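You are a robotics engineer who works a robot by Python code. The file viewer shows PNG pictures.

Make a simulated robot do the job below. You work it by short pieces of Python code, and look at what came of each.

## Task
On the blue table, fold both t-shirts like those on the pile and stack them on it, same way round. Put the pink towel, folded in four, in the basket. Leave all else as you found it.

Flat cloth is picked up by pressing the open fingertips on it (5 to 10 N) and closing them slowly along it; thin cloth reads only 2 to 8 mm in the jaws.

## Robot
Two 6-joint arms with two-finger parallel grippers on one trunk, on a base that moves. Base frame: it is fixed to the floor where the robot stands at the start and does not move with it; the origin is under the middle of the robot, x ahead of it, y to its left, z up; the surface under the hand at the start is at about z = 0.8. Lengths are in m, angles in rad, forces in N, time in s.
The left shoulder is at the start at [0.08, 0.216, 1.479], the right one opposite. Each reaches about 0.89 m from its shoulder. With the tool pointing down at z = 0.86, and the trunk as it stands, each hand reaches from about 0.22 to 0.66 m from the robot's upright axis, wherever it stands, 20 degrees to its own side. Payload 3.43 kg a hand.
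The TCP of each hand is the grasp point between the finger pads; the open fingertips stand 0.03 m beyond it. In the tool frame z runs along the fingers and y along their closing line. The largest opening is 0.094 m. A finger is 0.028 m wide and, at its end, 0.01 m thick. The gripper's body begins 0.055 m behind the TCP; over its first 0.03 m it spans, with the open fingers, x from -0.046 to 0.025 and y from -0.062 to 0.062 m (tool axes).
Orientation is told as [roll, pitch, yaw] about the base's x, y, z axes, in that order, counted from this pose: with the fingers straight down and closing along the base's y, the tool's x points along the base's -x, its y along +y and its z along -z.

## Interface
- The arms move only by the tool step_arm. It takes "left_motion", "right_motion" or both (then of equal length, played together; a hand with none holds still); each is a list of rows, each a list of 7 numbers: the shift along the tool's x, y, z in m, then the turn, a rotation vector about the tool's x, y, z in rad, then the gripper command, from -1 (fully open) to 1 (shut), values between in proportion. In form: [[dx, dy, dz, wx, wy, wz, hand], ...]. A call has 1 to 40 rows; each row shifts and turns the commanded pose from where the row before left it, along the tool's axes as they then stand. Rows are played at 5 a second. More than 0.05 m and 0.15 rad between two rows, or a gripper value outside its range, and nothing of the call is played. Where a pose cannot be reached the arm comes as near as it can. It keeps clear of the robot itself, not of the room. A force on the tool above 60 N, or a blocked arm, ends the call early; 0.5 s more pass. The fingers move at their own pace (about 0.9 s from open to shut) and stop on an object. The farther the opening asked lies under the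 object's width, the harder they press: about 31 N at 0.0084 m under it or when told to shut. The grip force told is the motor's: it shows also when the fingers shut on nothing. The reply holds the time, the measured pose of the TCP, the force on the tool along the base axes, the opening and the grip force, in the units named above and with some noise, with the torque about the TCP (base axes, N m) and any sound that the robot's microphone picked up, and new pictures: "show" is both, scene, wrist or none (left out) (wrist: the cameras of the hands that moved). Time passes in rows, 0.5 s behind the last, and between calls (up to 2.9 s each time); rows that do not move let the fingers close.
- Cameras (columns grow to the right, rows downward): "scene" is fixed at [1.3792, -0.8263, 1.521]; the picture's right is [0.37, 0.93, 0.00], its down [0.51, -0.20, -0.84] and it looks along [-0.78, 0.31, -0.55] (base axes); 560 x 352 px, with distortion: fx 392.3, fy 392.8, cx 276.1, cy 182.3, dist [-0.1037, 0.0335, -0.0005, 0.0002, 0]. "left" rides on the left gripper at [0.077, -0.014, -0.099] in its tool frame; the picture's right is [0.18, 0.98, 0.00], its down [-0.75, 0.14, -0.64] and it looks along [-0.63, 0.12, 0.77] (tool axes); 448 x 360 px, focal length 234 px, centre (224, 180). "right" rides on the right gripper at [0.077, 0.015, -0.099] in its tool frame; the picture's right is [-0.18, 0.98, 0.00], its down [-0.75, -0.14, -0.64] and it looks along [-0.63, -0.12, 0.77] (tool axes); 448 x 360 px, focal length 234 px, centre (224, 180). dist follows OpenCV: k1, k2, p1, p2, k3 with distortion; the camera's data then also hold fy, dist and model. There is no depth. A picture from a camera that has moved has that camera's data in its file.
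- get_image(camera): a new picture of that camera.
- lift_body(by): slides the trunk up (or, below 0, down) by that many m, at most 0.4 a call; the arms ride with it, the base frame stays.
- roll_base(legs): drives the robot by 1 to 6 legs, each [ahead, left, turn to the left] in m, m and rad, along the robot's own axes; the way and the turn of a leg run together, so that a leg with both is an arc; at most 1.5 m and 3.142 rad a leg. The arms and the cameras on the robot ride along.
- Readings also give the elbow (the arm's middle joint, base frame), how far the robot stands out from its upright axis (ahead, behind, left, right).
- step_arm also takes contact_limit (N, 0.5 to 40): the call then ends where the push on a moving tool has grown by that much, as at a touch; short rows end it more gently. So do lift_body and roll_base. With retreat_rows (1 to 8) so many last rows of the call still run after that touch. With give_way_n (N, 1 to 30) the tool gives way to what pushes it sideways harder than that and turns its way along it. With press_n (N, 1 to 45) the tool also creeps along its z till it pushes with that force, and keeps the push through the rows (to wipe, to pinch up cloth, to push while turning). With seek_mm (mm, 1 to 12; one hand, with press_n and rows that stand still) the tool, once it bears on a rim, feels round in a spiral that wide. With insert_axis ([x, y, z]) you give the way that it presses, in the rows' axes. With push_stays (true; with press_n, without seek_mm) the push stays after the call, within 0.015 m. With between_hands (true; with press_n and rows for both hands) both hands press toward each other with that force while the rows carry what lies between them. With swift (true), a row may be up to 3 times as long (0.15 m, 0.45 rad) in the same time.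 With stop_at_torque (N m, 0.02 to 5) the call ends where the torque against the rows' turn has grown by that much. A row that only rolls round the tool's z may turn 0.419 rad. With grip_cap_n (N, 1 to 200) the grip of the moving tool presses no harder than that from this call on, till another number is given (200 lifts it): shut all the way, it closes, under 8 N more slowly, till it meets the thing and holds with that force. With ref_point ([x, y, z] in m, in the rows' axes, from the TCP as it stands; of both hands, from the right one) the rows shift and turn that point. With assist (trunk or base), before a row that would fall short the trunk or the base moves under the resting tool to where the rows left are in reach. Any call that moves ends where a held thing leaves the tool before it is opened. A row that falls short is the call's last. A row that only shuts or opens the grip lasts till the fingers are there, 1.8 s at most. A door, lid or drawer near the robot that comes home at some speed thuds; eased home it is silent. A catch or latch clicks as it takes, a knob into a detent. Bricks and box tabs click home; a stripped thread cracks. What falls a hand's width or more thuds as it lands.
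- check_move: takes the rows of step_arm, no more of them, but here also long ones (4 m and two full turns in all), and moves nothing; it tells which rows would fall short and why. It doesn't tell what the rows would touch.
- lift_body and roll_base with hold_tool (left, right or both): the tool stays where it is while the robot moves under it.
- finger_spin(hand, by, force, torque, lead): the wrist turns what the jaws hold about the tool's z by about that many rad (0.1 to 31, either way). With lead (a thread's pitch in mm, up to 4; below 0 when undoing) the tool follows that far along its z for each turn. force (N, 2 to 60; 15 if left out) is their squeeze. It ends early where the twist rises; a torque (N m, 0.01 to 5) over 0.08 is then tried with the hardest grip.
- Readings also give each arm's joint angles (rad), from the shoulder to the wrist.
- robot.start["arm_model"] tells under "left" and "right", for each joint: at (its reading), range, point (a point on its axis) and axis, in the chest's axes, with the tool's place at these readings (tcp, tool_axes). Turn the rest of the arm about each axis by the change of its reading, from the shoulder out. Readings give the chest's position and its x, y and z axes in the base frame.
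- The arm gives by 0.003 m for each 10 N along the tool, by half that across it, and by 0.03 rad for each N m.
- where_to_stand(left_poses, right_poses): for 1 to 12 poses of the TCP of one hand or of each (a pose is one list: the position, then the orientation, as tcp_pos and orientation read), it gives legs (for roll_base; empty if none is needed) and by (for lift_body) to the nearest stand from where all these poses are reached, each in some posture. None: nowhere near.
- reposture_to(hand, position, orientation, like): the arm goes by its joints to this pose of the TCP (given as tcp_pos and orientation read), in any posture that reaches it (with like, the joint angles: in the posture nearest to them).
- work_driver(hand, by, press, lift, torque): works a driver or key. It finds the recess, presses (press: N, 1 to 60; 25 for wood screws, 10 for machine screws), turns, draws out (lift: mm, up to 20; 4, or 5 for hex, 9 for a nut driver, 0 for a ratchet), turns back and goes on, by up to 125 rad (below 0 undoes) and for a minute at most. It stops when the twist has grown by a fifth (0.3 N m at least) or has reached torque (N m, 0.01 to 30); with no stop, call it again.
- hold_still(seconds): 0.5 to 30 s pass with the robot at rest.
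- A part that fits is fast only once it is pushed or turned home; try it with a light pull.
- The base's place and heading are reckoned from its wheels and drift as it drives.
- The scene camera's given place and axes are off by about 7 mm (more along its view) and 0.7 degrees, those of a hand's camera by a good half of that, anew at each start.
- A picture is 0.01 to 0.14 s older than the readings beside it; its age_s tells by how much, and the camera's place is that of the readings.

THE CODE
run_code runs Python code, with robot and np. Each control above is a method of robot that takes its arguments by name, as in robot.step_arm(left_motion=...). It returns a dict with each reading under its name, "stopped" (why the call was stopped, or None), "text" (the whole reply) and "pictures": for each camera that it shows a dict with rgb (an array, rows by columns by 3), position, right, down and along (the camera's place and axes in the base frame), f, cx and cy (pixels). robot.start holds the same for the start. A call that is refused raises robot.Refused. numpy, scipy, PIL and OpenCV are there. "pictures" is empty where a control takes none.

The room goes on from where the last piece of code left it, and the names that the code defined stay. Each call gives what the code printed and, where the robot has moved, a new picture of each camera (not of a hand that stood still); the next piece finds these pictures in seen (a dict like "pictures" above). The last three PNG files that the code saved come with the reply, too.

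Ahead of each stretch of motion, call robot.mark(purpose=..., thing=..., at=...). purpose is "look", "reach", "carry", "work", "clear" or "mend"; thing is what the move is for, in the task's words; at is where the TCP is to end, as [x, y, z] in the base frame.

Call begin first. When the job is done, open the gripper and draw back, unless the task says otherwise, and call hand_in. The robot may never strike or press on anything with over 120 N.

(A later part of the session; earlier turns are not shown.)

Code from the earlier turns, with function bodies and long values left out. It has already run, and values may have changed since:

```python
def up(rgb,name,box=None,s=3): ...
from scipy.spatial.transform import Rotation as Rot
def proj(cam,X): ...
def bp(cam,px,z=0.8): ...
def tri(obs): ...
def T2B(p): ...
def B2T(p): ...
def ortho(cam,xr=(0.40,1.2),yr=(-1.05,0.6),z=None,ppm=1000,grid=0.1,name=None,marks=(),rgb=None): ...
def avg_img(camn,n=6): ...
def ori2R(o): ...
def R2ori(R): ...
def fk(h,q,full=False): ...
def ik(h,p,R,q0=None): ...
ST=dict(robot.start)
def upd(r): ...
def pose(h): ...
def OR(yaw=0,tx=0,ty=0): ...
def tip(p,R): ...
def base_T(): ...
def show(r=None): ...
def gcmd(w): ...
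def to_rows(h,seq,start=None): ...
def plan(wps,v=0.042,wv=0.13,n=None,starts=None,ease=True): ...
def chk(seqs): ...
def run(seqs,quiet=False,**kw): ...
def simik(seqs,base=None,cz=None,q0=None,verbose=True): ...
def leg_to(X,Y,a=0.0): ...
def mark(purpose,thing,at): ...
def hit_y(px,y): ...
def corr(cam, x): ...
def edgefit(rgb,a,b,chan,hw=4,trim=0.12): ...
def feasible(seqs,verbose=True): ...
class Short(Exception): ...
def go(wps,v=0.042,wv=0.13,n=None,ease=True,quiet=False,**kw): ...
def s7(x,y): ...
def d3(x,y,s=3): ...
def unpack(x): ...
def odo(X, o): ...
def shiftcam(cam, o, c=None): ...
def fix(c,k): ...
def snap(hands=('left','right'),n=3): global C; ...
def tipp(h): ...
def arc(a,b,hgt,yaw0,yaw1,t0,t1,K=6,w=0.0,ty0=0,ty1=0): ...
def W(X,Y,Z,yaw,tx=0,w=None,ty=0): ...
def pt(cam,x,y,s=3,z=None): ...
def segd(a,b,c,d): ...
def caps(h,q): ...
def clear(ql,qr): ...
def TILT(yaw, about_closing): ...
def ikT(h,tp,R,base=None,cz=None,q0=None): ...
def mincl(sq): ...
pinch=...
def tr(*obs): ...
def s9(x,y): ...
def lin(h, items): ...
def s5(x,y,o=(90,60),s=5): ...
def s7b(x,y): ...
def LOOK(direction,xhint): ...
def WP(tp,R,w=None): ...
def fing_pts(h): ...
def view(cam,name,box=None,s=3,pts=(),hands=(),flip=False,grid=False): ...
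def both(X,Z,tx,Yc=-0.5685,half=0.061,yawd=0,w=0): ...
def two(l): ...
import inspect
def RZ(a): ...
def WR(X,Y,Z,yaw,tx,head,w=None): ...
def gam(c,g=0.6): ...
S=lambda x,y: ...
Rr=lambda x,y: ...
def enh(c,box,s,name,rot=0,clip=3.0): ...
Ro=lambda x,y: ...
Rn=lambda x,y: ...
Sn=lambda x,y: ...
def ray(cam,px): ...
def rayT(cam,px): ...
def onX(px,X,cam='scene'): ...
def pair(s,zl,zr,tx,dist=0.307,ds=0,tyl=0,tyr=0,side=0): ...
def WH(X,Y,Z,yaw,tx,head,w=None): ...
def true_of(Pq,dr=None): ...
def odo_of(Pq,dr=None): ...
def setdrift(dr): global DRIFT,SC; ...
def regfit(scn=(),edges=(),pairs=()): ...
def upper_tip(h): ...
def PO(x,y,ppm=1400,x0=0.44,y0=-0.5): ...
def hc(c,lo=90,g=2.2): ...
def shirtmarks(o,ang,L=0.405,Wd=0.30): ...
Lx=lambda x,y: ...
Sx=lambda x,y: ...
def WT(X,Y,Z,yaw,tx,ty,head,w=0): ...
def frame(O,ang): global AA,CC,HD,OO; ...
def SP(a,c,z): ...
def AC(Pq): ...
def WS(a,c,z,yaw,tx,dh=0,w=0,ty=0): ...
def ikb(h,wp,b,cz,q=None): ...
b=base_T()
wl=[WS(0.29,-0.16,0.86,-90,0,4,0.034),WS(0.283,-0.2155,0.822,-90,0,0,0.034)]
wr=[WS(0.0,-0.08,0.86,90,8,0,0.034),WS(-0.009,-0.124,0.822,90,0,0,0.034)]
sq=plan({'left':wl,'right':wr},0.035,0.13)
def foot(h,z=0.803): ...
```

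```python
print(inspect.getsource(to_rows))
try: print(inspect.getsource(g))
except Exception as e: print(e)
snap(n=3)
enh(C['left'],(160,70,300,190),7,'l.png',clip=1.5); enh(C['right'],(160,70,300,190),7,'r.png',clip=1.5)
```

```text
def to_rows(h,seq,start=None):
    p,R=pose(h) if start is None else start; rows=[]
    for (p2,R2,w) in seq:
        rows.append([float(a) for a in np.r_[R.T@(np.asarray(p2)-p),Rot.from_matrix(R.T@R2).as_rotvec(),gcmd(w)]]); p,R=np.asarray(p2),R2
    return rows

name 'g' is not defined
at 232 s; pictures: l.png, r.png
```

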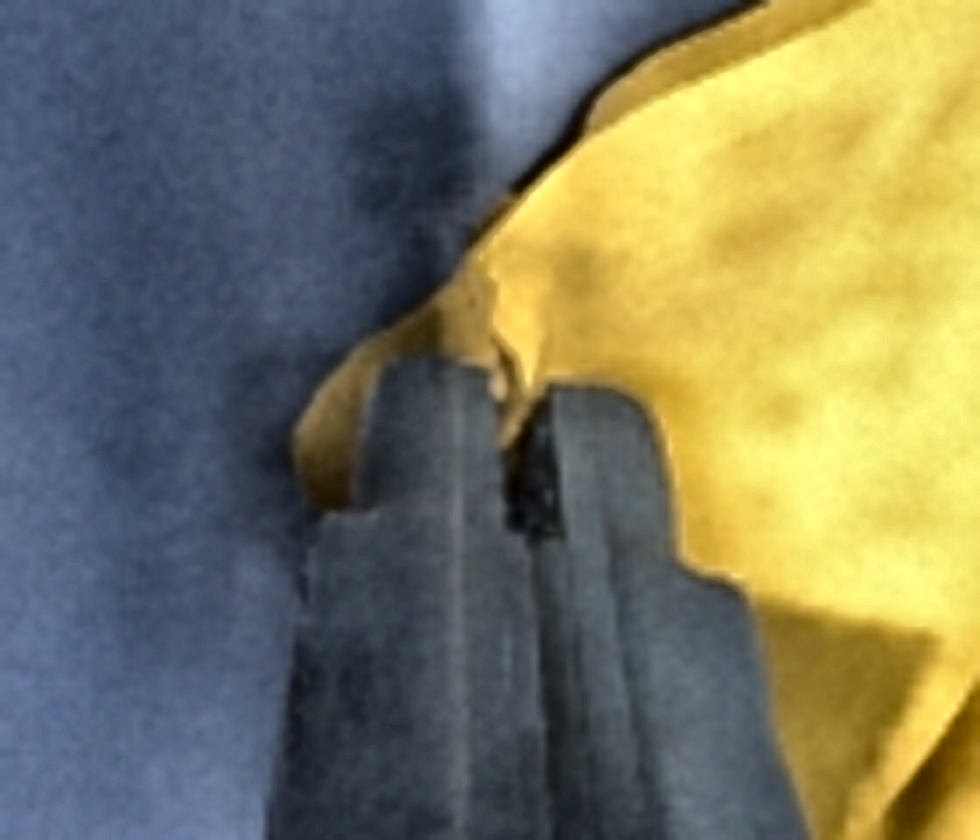

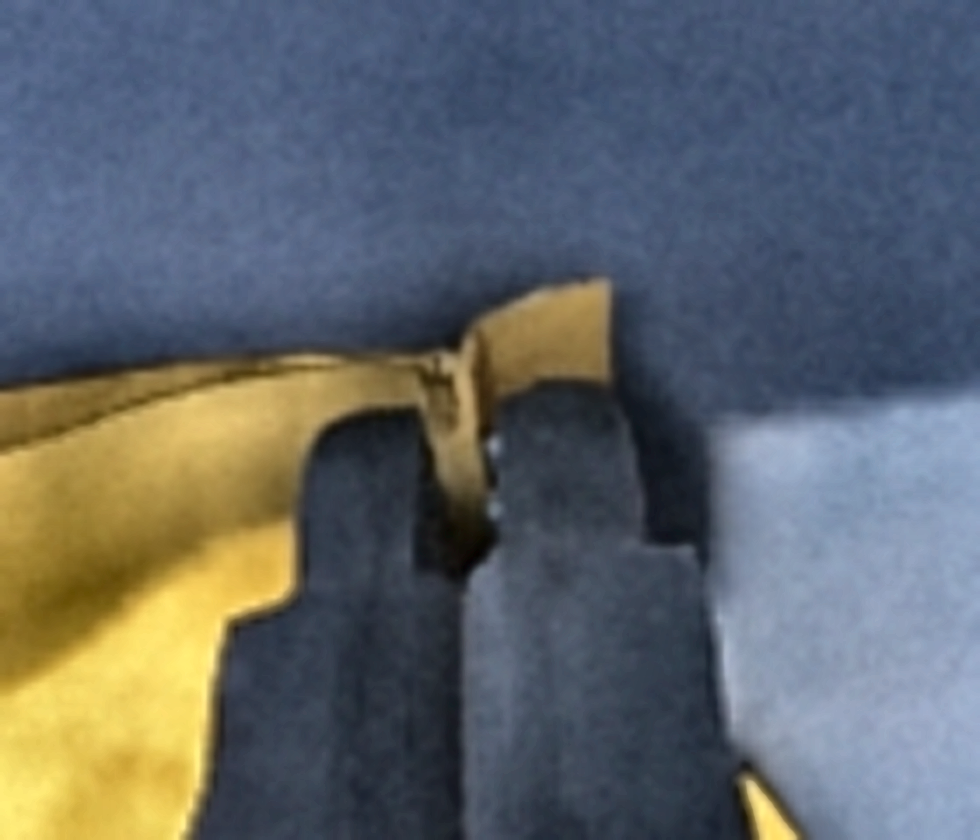

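```python
wl=[WS(0.271,-0.205,0.822,-90,0),WS(0.277,-0.315,0.835,-90,4)]
wr=[WS(-0.014,-0.117,0.816,90,0),WS(-0.014,-0.225,0.82,90,4)]
sq=plan({'left':wl,'right':wr},0.03,0.13)
print(len(sq['left']),feasible(sq)); simik(sq); print(mincl(sq))
mark('work','yellow t-shirt near side',SP(0.13,-0.27,0.85))
if feasible(sq) and mincl(sq)[0]>0.03: run(sq)
snap(n=4)
ms=[SP(a,c-0.115,0.803) for a in(0,0.1,0.2,0.3,0.41) for c in(-0.08,0,0.08)]
ortho(hc(C['scene'],g=1.8),name='o.png',xr=(0.45,1.0),yr=(-0.47,0.17),ppm=1900,grid=0.05,marks=ms)
ortho(hc(C['left'],g=1.5),name='l.png',xr=(0.45,0.8),yr=(-0.25,0.12),ppm=1900,grid=0.05,marks=ms,z=0.803)
ortho(hc(C['right'],g=1.5),name='r.png',xr=(0.68,1.0),yr=(-0.47,-0.1),ppm=1900,grid=0.05,marks=ms,z=0.803)
```

```text
6 True
left n 6 maxerr 0.0000 at 2 maxdq [0.12 0.02 0.05 0.02 0.02 0.11] qmin [-1.01 -0.18  1.9  -0.07 -1.84 -0.38] qmax [-0.58 -0.11  2.02  0.   -1.79  0.03]
right n 6 maxerr 0.0000 at 3 maxdq [0.04 0.08 0.12 0.01 0.03 0.04] qmin [-0.15  0.1   1.2   0.   -1.71 -2.17] qmax [-0.    0.43  1.67  0.04 -1.62 -2.03]
(np.float64(0.0996974981239656), 'body', 'fore', 5)
left tcp [ 0.5352 -0.1674  0.8606] tip [ 0.5369 -0.1663  0.8307] z [ 0.06  0.04 -1.  ] y [0.86 0.51 0.07] F [ 2.3  0.7 -4.4] w 0.0023 g 30.9 q [-1.02 -0.18  0.    2.   -0.07 -1.83  0.04]
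right tcp [ 0.7599 -0.3729  0.846 ] tip [ 0.7616 -0.3717  0.8161] z [ 0.05  0.04 -1.  ] y [-0.86 -0.51 -0.07] F [ 0.2 -0.4  0. ] w 0.0046 g 31.1 q [ 0.    0.1   0.    1.66  0.04 -1.71 -2.18]
t 234.1 base [ 0.2932 -0.1305 -0.078 ] chest z 1.3845 stopped None
>> ["left joints allow a turn about the tool's z of: [2.967, -2.967]", "right joints allow a turn about the tool's z of: [5.061, -0.698]"]
at 234 s; pictures: scene, right, left, o.png, l.png, r.png
```

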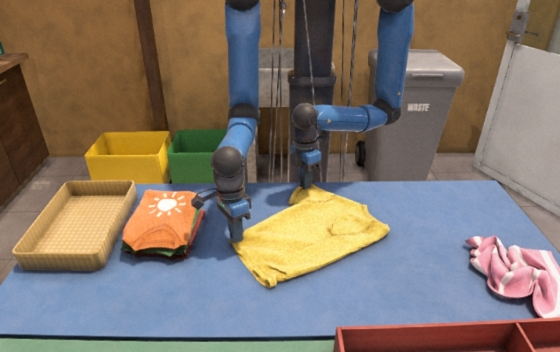

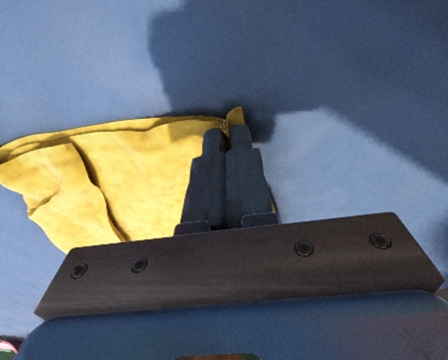

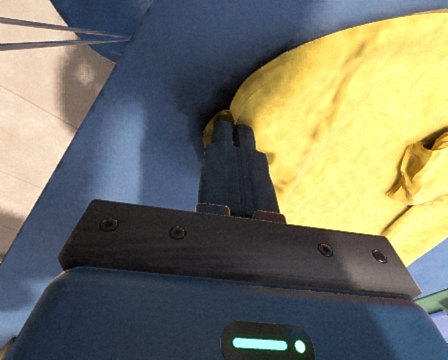

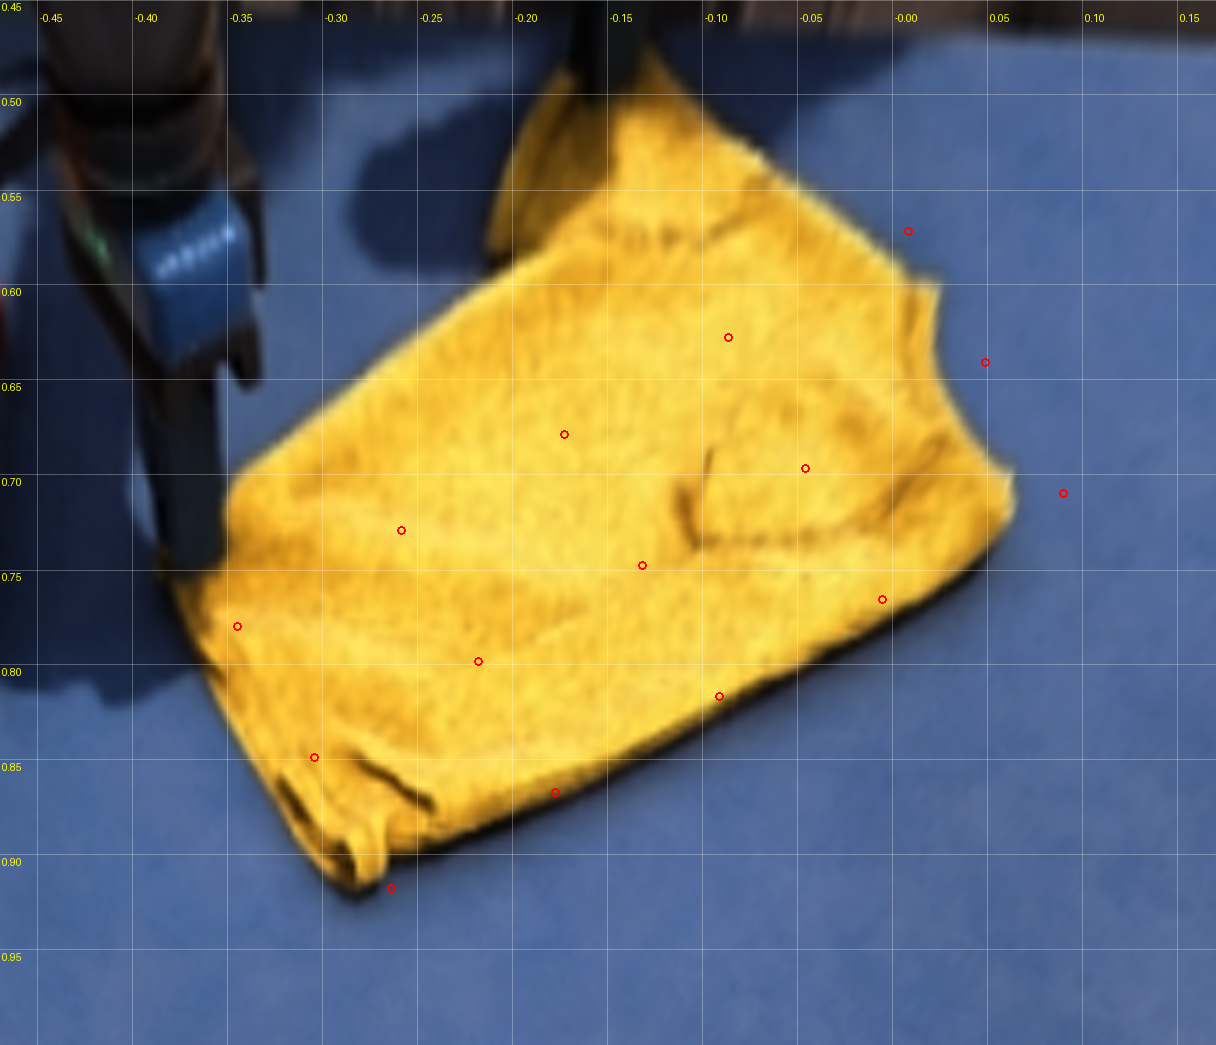

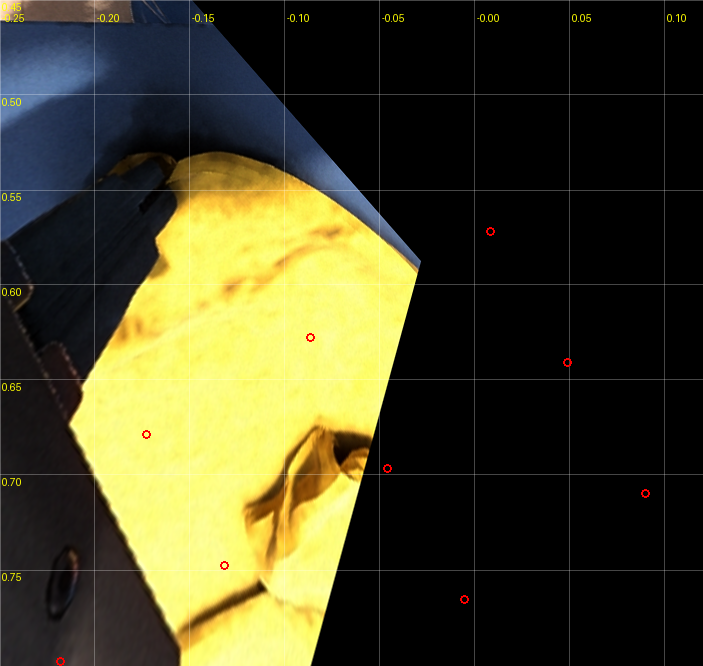

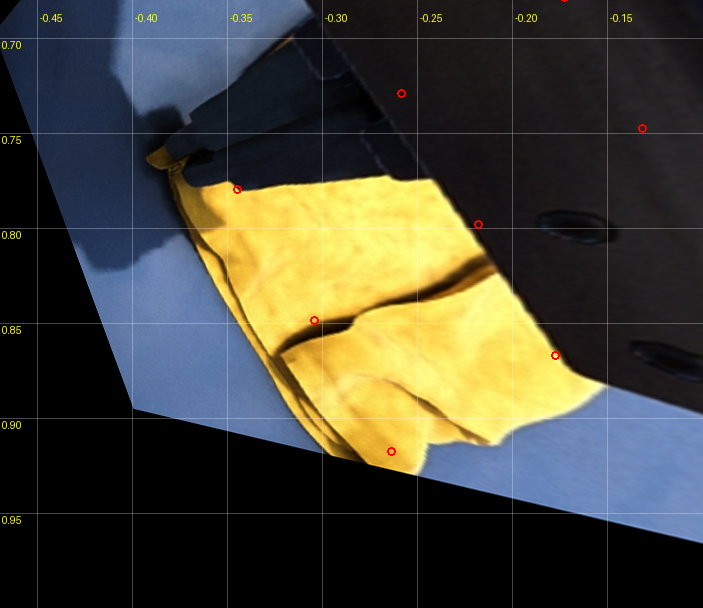

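```python
frame(SP(-0.025,-0.113,0),120.5); print(OO,AC(tipp('left')),AC(tipp('right')))
wl=[WS(0.303,-0.165,0.873,-90,2),WS(0.304,-0.085,0.893,-90,-3),WS(0.304,-0.005,0.868,-90,-16),WS(0.304,0.047,0.827,-90,-33)]
wr=[WS(0.011,-0.100,0.832,90,-2),WS(0.011,-0.077,0.835,90,-12),WS(0.011,-0.056,0.826,90,-22),WS(0.011,-0.043,0.815,90,-29)]
sq=plan({'left':wl,'right':wr},0.03,0.12)
print(len(sq['left']),feasible(sq)); simik(sq); print(mincl(sq))
if feasible(sq) and mincl(sq)[0]>0.03:
    mark('work','yellow t-shirt near side',SP(0.15,0.0,0.85)); run(sq)
    snap(n=4)
    ms=[SP(a,c,0.803) for a in(0,0.1,0.2,0.3,0.41) for c in(-0.08,0,0.08)]
    ortho(hc(C['scene'],g=1.8),name='o.png',xr=(0.45,1.0),yr=(-0.47,0.17),ppm=1900,grid=0.05,marks=ms)
    view(hc(C['left'],g=1.6),'l.png',s=2.5,pts=ms[6:]);view(hc(C['right'],g=1.2),'r.png',s=2.5,pts=ms[:6])
```

```text
[ 0.86332436 -0.32489256  0.        ] [ 0.3023 -0.2007] [ 0.0113 -0.1114]
check: left hand would fall short: row 5, 6, 8, 9, 10 (row 5: joint 5 at its end (1 is at the shoulder); short by 0.02 m and 0.017 rad; the last pose is in reach with the trunk moved by 0.05 m; with assist the robot looks for a place from which the rows are in reach)
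12 False
left n 12 maxerr 0.0173 at 8 maxdq [0.11 0.09 0.2  0.06 0.07 0.1 ] qmin [-0.97 -0.18  1.24 -0.06 -2.   -0.84] qmax [-0.03  0.33  2.14  0.38 -1.87 -0.01]
right n 12 maxerr 0.0000 at 6 maxdq [0.03 0.07 0.15 0.03 0.06 0.02] qmin [-0.21  0.13  0.55 -0.2  -1.9  -2.16] qmax [-0.02  0.74  1.64  0.03 -1.74 -1.97]
(np.float64(0.09964176058198566), 'body', 'fore', 0)
check: left hand would fall short: row 5, 6, 8, 9, 10 (row 5: joint 5 at its end (1 is at the shoulder); short by 0.02 m and 0.017 rad; the last pose is in reach with the trunk moved by 0.05 m; with assist the robot looks for a place from which the rows are in reach)
at 234 s; pictures: scene
```

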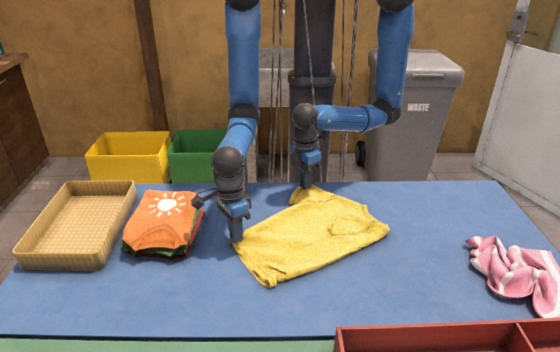

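```python
wl=[WS(0.303,-0.165,0.868,-90,5),WS(0.304,-0.085,0.886,-90,4),WS(0.304,-0.005,0.860,-90,-8),WS(0.304,0.035,0.836,-90,-20),WS(0.304,0.047,0.826,-90,-29)]
wr=[WS(0.011,-0.100,0.832,90,-2),WS(0.011,-0.077,0.835,90,-10),WS(0.011,-0.056,0.826,90,-20),WS(0.011,-0.046,0.818,90,-26),WS(0.011,-0.043,0.815,90,-29)]
sq=plan({'left':wl,'right':wr},0.03,0.12)
ok=feasible(sq); print(len(sq['left']),ok); simik(sq); print(mincl(sq))
if ok and mincl(sq)[0]>0.03:
    mark('work','yellow t-shirt near side',SP(0.15,0.0,0.85)); run(sq)
    snap(n=4)
    ms=[SP(a,c,0.803) for a in(0,0.1,0.2,0.3,0.41) for c in(-0.08,0,0.08)]
    ortho(hc(C['scene'],g=1.8),name='o.png',xr=(0.45,1.0),yr=(-0.47,0.17),ppm=1900,grid=0.05,marks=ms)
    view(hc(C['left'],g=1.6),'l.png',s=2.5,pts=ms[6:]);view(hc(C['right'],g=1.2),'r.png',s=2.5,pts=ms[:6])
```

```text
13 True
left n 13 maxerr 0.0053 at 12 maxdq [0.11 0.08 0.16 0.07 0.06 0.1 ] qmin [-0.98 -0.18  1.33 -0.09 -2.   -0.82] qmax [-0.05  0.3   2.13  0.34 -1.87 -0.  ]
right n 13 maxerr 0.0000 at 7 maxdq [0.03 0.07 0.15 0.03 0.06 0.02] qmin [-0.21  0.13  0.55 -0.2  -1.89 -2.16] qmax [-0.02  0.74  1.64  0.03 -1.74 -1.97]
(np.float64(0.10015343697056826), 'body', 'fore', 0)
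left tcp [ 0.7631 -0.0332  0.8511] tip [ 0.7508 -0.0405  0.8247] z [-0.41 -0.24 -0.88] y [ 0.76  0.44 -0.48] F [ 0.9 -0.2 -2.7] w 0.0023 g 30.9 q [-0.06  0.3   0.    1.33  0.34 -2.01 -0.82]
right tcp [ 0.8335 -0.3297  0.8416] tip [ 0.821  -0.3371  0.8153] z [-0.42 -0.25 -0.88] y [-0.76 -0.44  0.48] F [-0.1  1.1  1.2] w 0.0043 g 31.0 q [-0.2   0.73  0.    0.58 -0.2  -1.78 -1.97]
t 237.5 base [ 0.2932 -0.1305 -0.078 ] chest z 1.3845 stopped None
>> ["left joints allow a turn about the tool's z of: [0.0, 0.0]", "right joints allow a turn about the tool's z of: [4.887, -1.047]"]
at 238 s; pictures: scene, right, left, o.png, l.png, r.png
```

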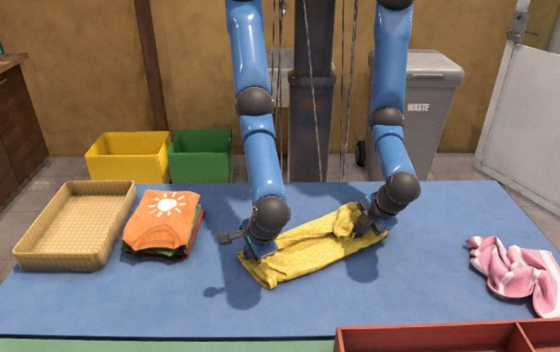

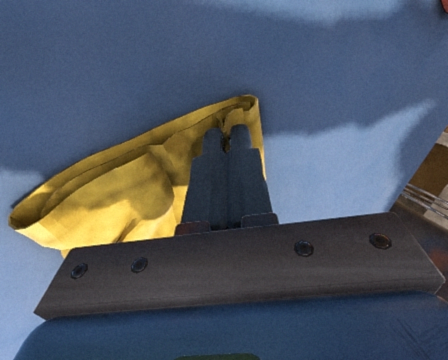

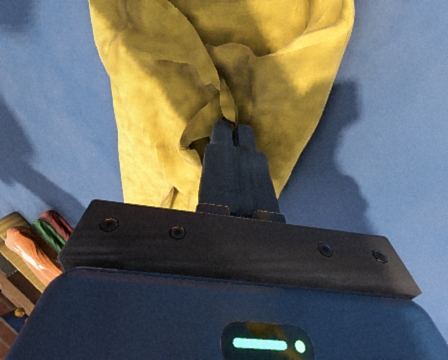

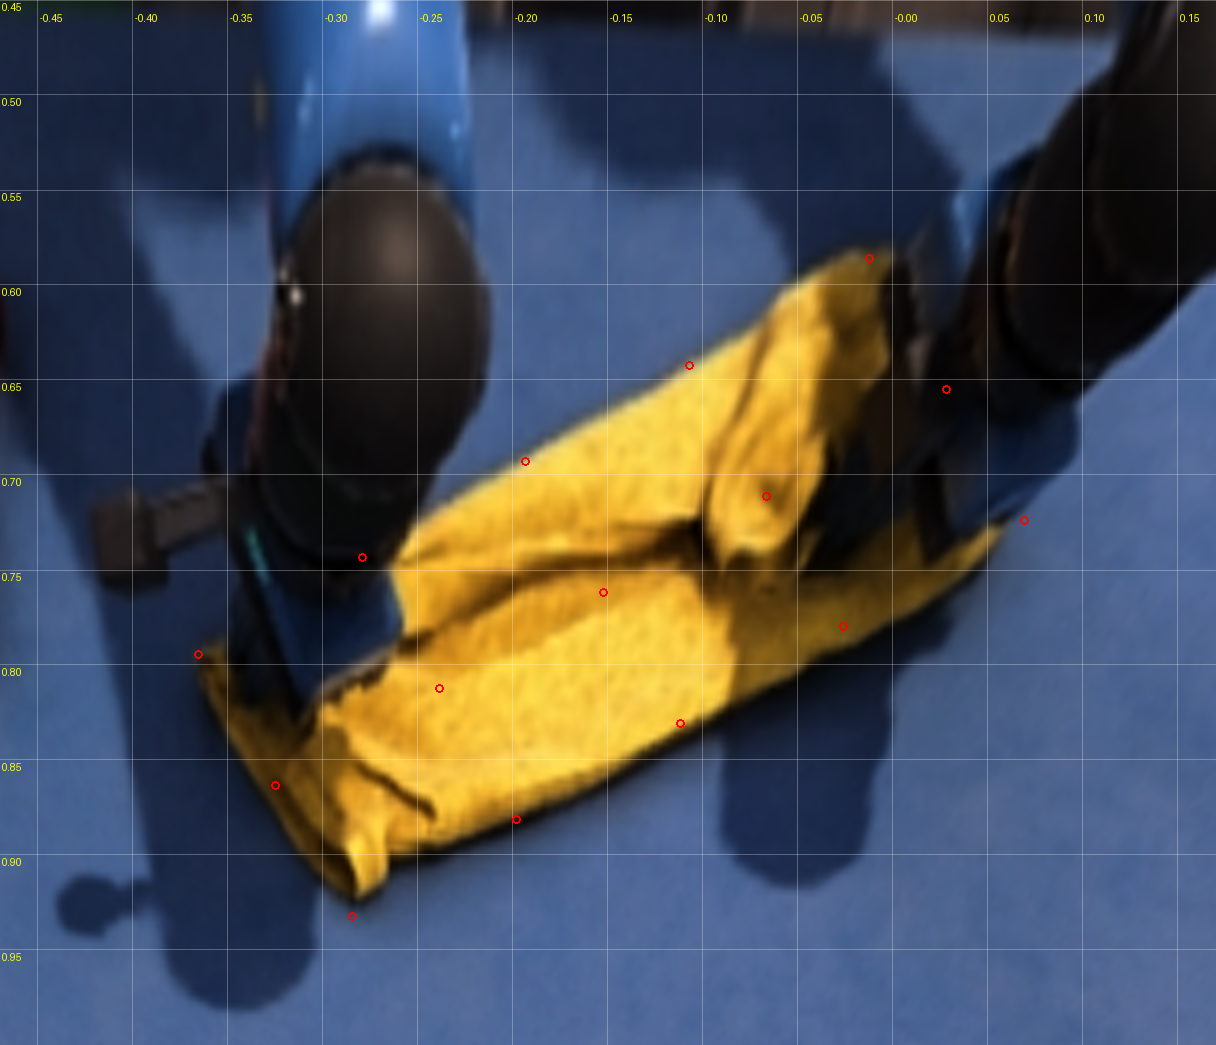

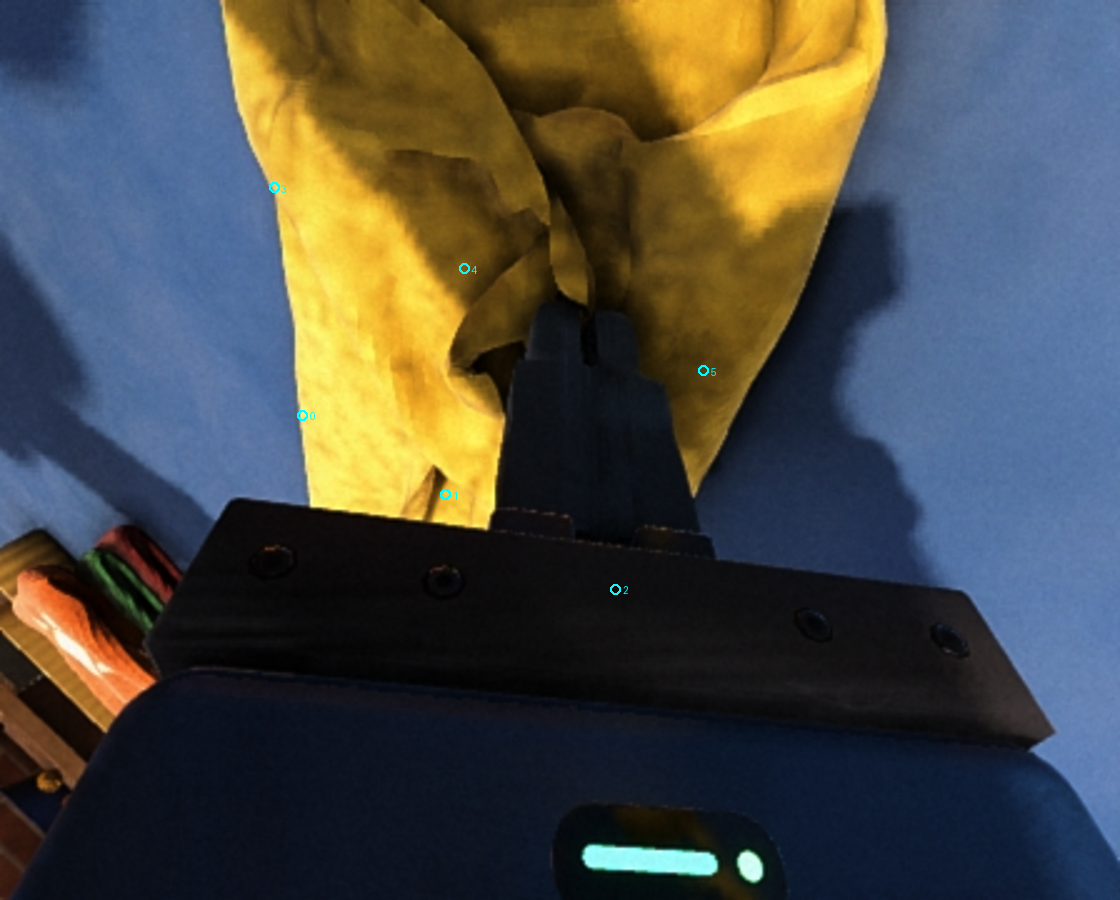

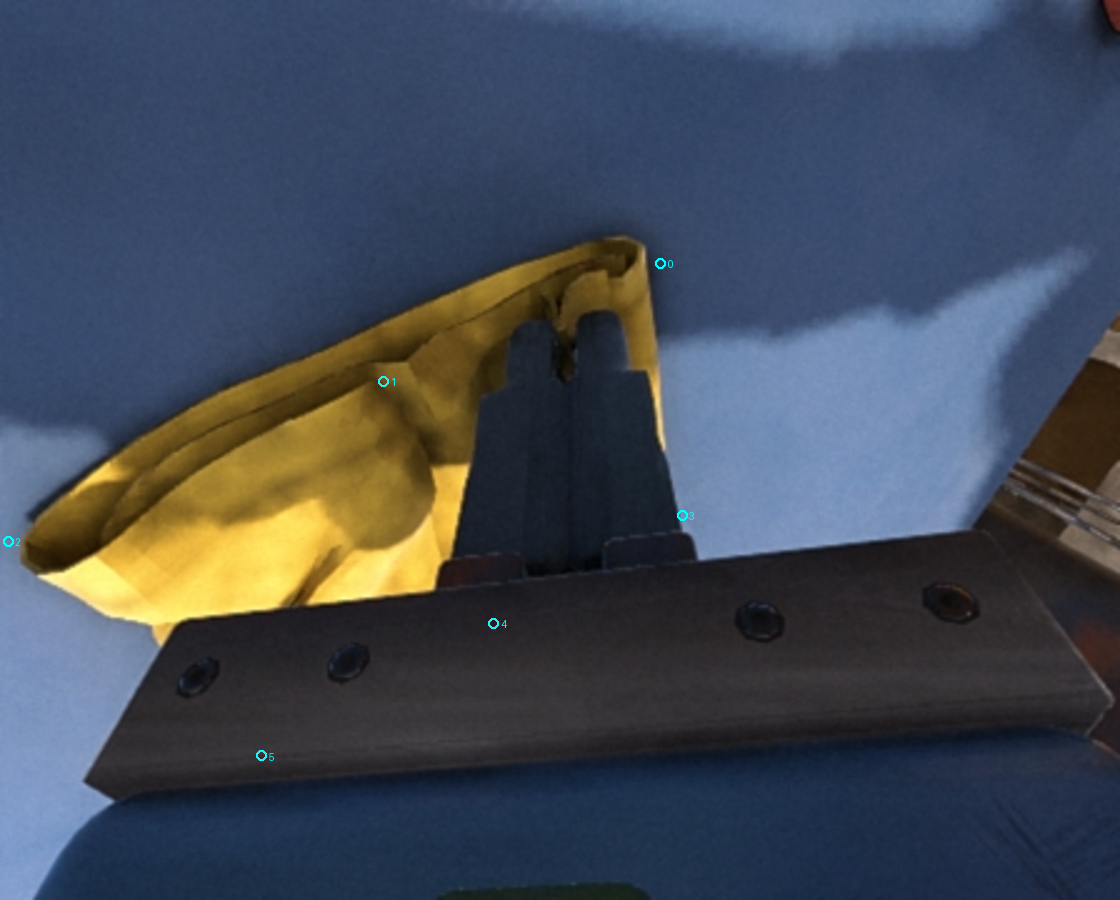

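```python
wl=[WS(0.304,0.05,0.832,-90,-24,0,0.018),WS(0.304,0.045,0.862,-90,-8,0,0.022)]
wr=[WS(0.011,-0.041,0.822,90,-25,0,0.018),WS(0.011,-0.047,0.85,90,-8,0,0.022)]
sq=plan({'left':wl,'right':wr},0.02,0.12)
sq['left']=[WS(0.304,0.047,0.825,-90,-27.5,0,0.013)]*2+[(a,b,max(w,0.014)) for a,b,w in sq['left']]; sq['right']=[pose('right')+(0.013,)]*2+[(a,b,max(w,0.014)) for a,b,w in sq['right']]
ok=feasible(sq); print(len(sq['left']),ok); simik(sq)
if ok:
    mark('clear','yellow t-shirt near side',SP(0.15,0.0,0.88)); run(sq)
    snap(n=4)
    ortho(hc(C['scene'],g=1.8),name='o.png',xr=(0.45,1.0),yr=(-0.47,0.17),ppm=1900,grid=0.05,marks=ms)
    view(hc(C['left'],g=1.2),'l.png',s=2.5,pts=ms[6:]);view(hc(C['right'],g=1.0),'r.png',s=2.5,pts=ms[:6])
```

```text
7 True
left n 7 maxerr 0.0030 at 2 maxdq [0.03 0.04 0.12 0.06 0.01 0.02] qmin [-0.18  0.14  1.35  0.11 -2.   -0.82] qmax [-0.06  0.29  1.75  0.32 -1.98 -0.74]
right n 7 maxerr 0.0000 at 5 maxdq [0.02 0.1  0.24 0.04 0.05 0.03] qmin [-0.21  0.39  0.56 -0.2  -1.87 -2.06] qmax [-0.14  0.74  1.36 -0.07 -1.77 -1.96]
left tcp [ 0.7516 -0.0383  0.893 ] tip [ 0.7479 -0.0404  0.8633] z [-0.12 -0.07 -0.99] y [ 0.85  0.5  -0.14] F [ 1.3 -0.3 -0.6] w 0.0221 g 0.1 q [-0.19  0.14  0.    1.75  0.11 -1.99 -0.73]
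right tcp [ 0.8212 -0.3379  0.8794] tip [ 0.8176 -0.34    0.8497] z [-0.12 -0.07 -0.99] y [-0.85 -0.51  0.14] F [ 0.2  0.7 -1.7] w 0.0224 g 0.1 q [-0.13  0.38  0.    1.37 -0.07 -1.87 -2.07]
t 239.5 base [ 0.2932 -0.1305 -0.078 ] chest z 1.3845 stopped None
>> ["left joints allow a turn about the tool's z of: [2.269, -3.665]", "right joints allow a turn about the tool's z of: [5.061, -0.873]"]
at 240 s; pictures: scene, right, left, o.png, l.png, r.png
```

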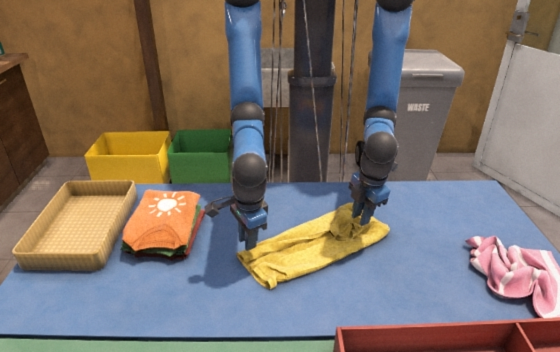

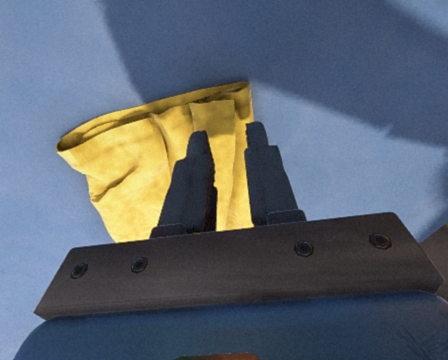

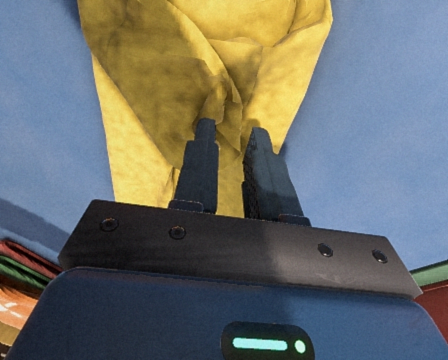

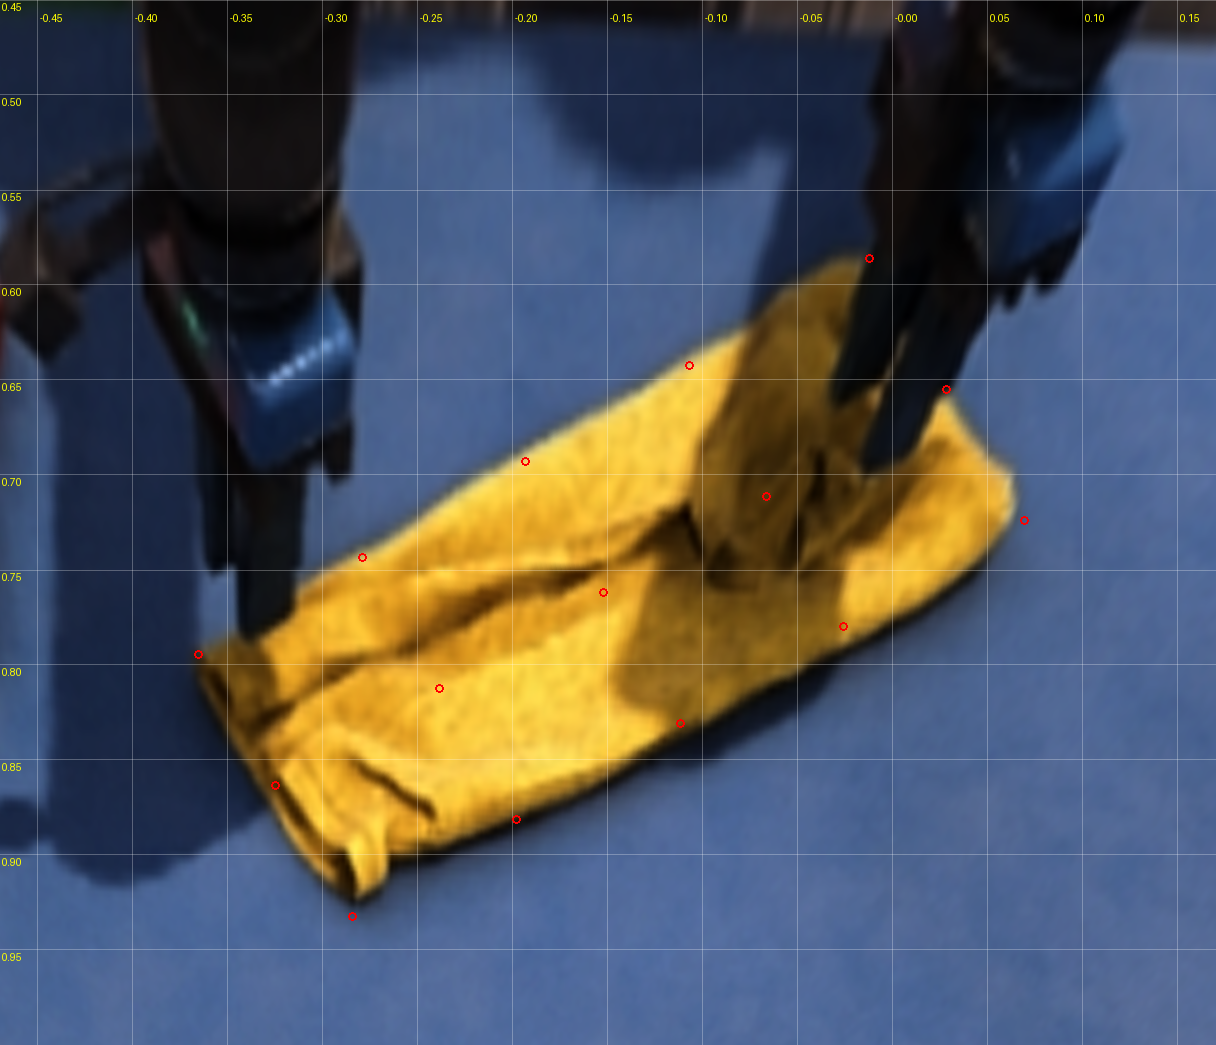

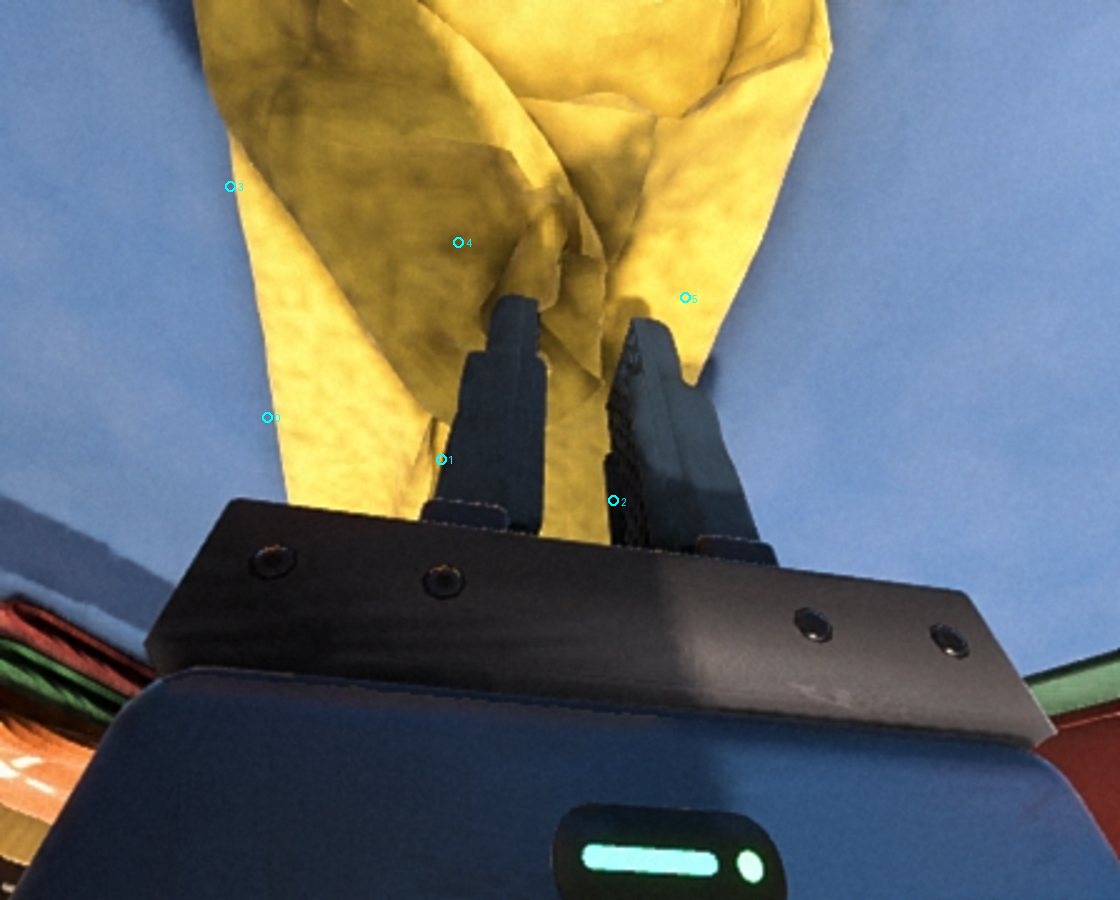

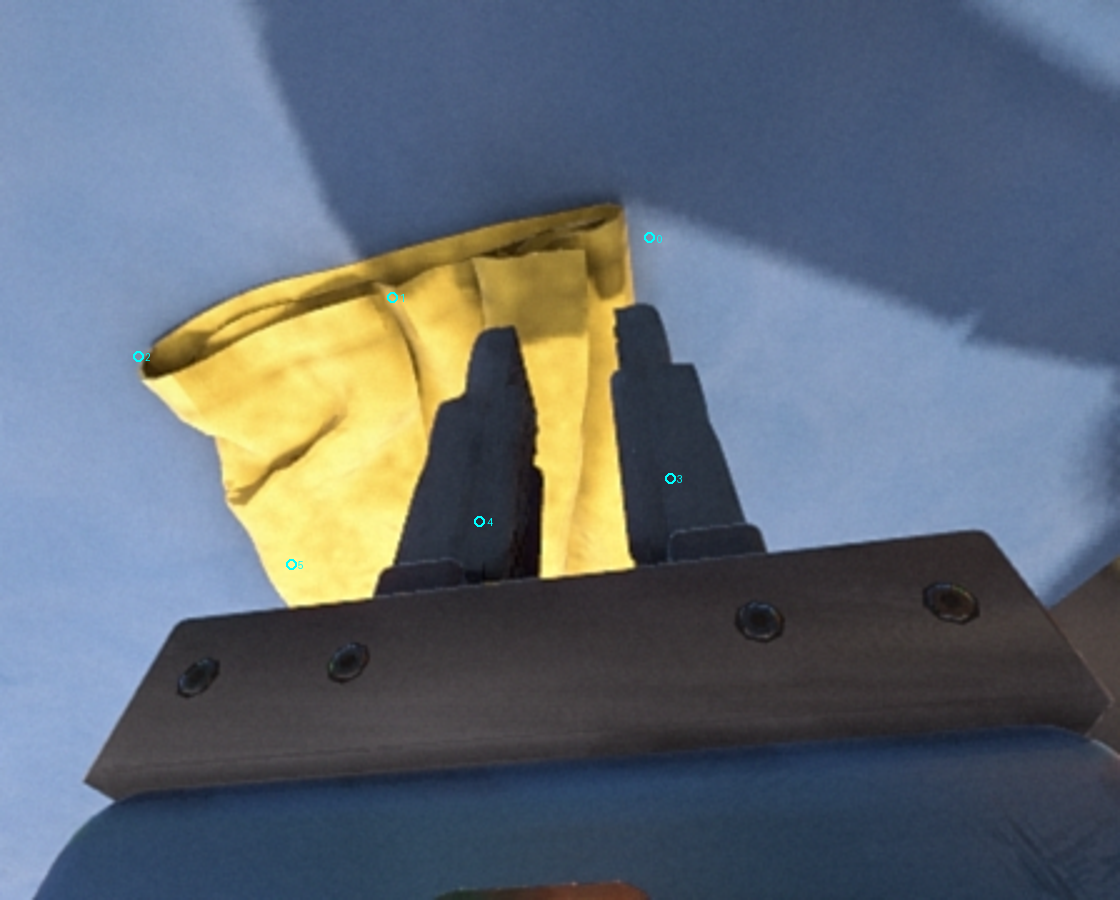

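```python
for z in(0.81,0.82):
    print(z,[AC(pt('right',*p,2.5,z)) for p in [(585,252),(585,400),(568,570),(473,258),(625,205),(385,287),(143,378)]])
print(AC(B2T(C['right']['position'])),B2T(C['right']['position']))
enh(C['right'],(130,60,280,240),6,'r.png',clip=2)
```

```text
0.81 [array([-0.003 , -0.0592]), array([ 0.0478, -0.0513]), array([ 0.1337, -0.0302]), array([-0.0086, -0.0274]), array([-0.0134, -0.0723]), array([-0.0062, -0.0007]), array([0.0042, 0.0781])]
0.82 [array([-0.0068, -0.0581]), array([ 0.0409, -0.0507]), array([ 0.1216, -0.0309]), array([-0.0121, -0.0282]), array([-0.0167, -0.0704]), array([-0.0099, -0.0031]), array([-0.0001,  0.0709])]
[-0.0675 -0.0413] [ 0.86199915 -0.40405696  0.97666431]
at 240 s; pictures: r.png
```

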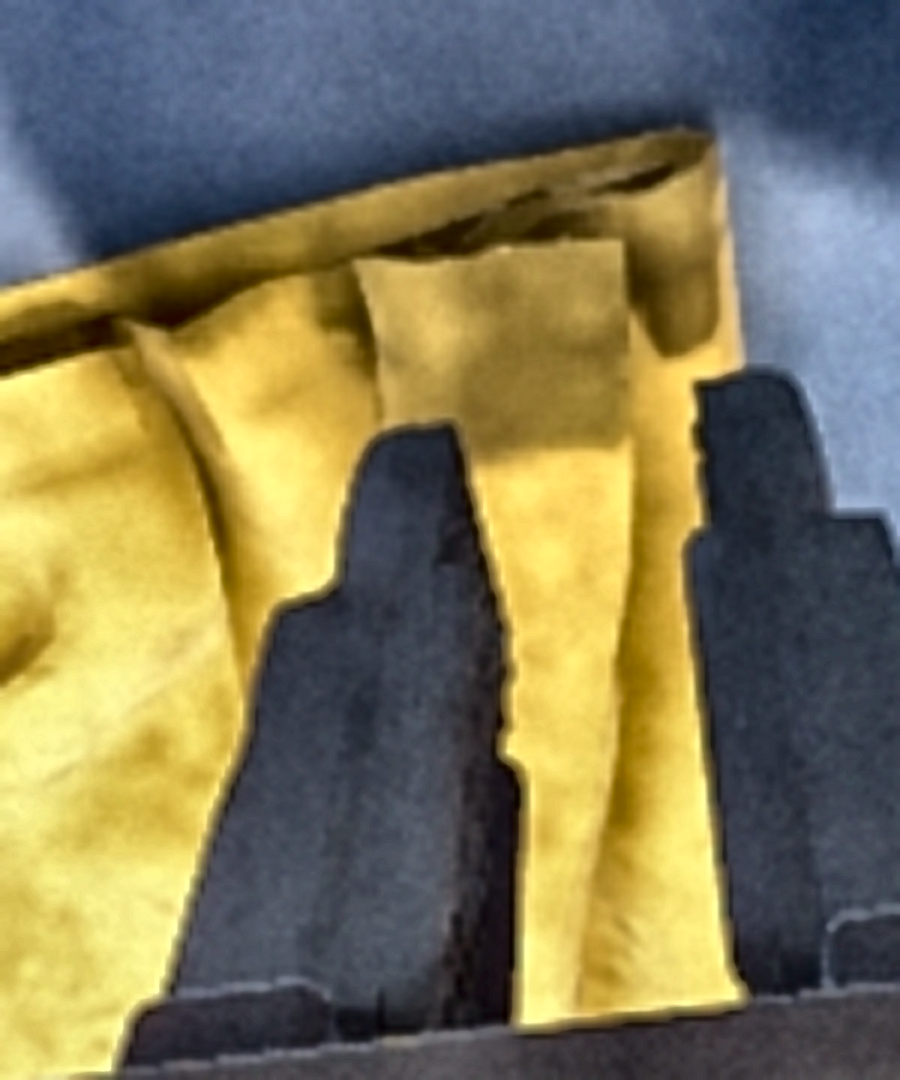

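```python
wl=[WS(0.30,0.032,0.845,-90,-5,0,0.022),WS(0.30,0.026,0.83,-90,-2,0,0.022),WS(0.30,0.026,0.816,-90,0,0,0.022),WS(0.30,0.026,0.816,-90,0,0,0.022),WS(0.30,0.026,0.835,-90,0,0,0.022),WS(0.32,0.026,0.875,-90,3,0,0.024)]
wr=[WS(0.013,-0.076,0.832,90,-14,0,0.004),WS(0.013,-0.076,0.8135,90,-16,0,0.002),WS(0.013,-0.055,0.8135,90,-16,0,0.002),WS(0.013,-0.03,0.816,90,-16,0,0.002),WS(0.013,-0.006,0.819,90,-14,0,0.002),WS(0.02,-0.005,0.865,90,-2,0,0.01)]
sq=plan({'left':wl,'right':wr},0.018,0.12)
ok=feasible(sq); print(len(sq['left']),ok); simik(sq)
if ok:
    mark('work','yellow t-shirt near side',SP(0.015,-0.005,0.85)); run(sq)
    snap(n=4)
    ortho(hc(C['scene'],g=1.8),name='o.png',xr=(0.45,1.0),yr=(-0.47,0.17),ppm=1900,grid=0.05,marks=ms)
    view(hc(C['left'],g=1.2),'l.png',s=2.5,pts=ms[6:]);view(hc(C['right'],g=1.0),'r.png',s=2.5,pts=ms[:6])
```

```text
11 True
left n 11 maxerr 0.0000 at 9 maxdq [0.03 0.03 0.06 0.03 0.06 0.02] qmin [-0.29  0.    1.74 -0.04 -1.97 -0.73] qmax [-0.2   0.13  1.96  0.1  -1.77 -0.67]
right n 11 maxerr 0.0000 at 0 maxdq [0.02 0.06 0.16 0.03 0.05 0.02] qmin [-0.19  0.36  0.91 -0.13 -1.9  -2.07] qmax [-0.13  0.59  1.37 -0.02 -1.73 -1.99]
left tcp [ 0.7221 -0.0365  0.9056] tip [ 0.7234 -0.0357  0.8756] z [ 0.04  0.03 -1.  ] y [0.86 0.51 0.05] F [-0.  -1.5 -2.2] w 0.0221 g 0.0 q [-0.29  0.    0.    1.96 -0.04 -1.94 -0.69]
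right tcp [ 0.8491 -0.3091  0.8957] tip [ 0.8483 -0.3098  0.8657] z [-0.03 -0.03 -1.  ] y [-0.86 -0.51  0.03] F [-0.3 -1.  -2.1] w 0.0099 g 0.1 q [-0.17  0.42  0.    1.37 -0.02 -1.82 -2.02]
t 242.1 base [ 0.2932 -0.1305 -0.078 ] chest z 1.3845 stopped None
>> ["left joints allow a turn about the tool's z of: [2.269, -3.665]", "right joints allow a turn about the tool's z of: [4.887, -0.873]"]
at 242 s; pictures: scene, right, left, o.png, l.png, r.png
```

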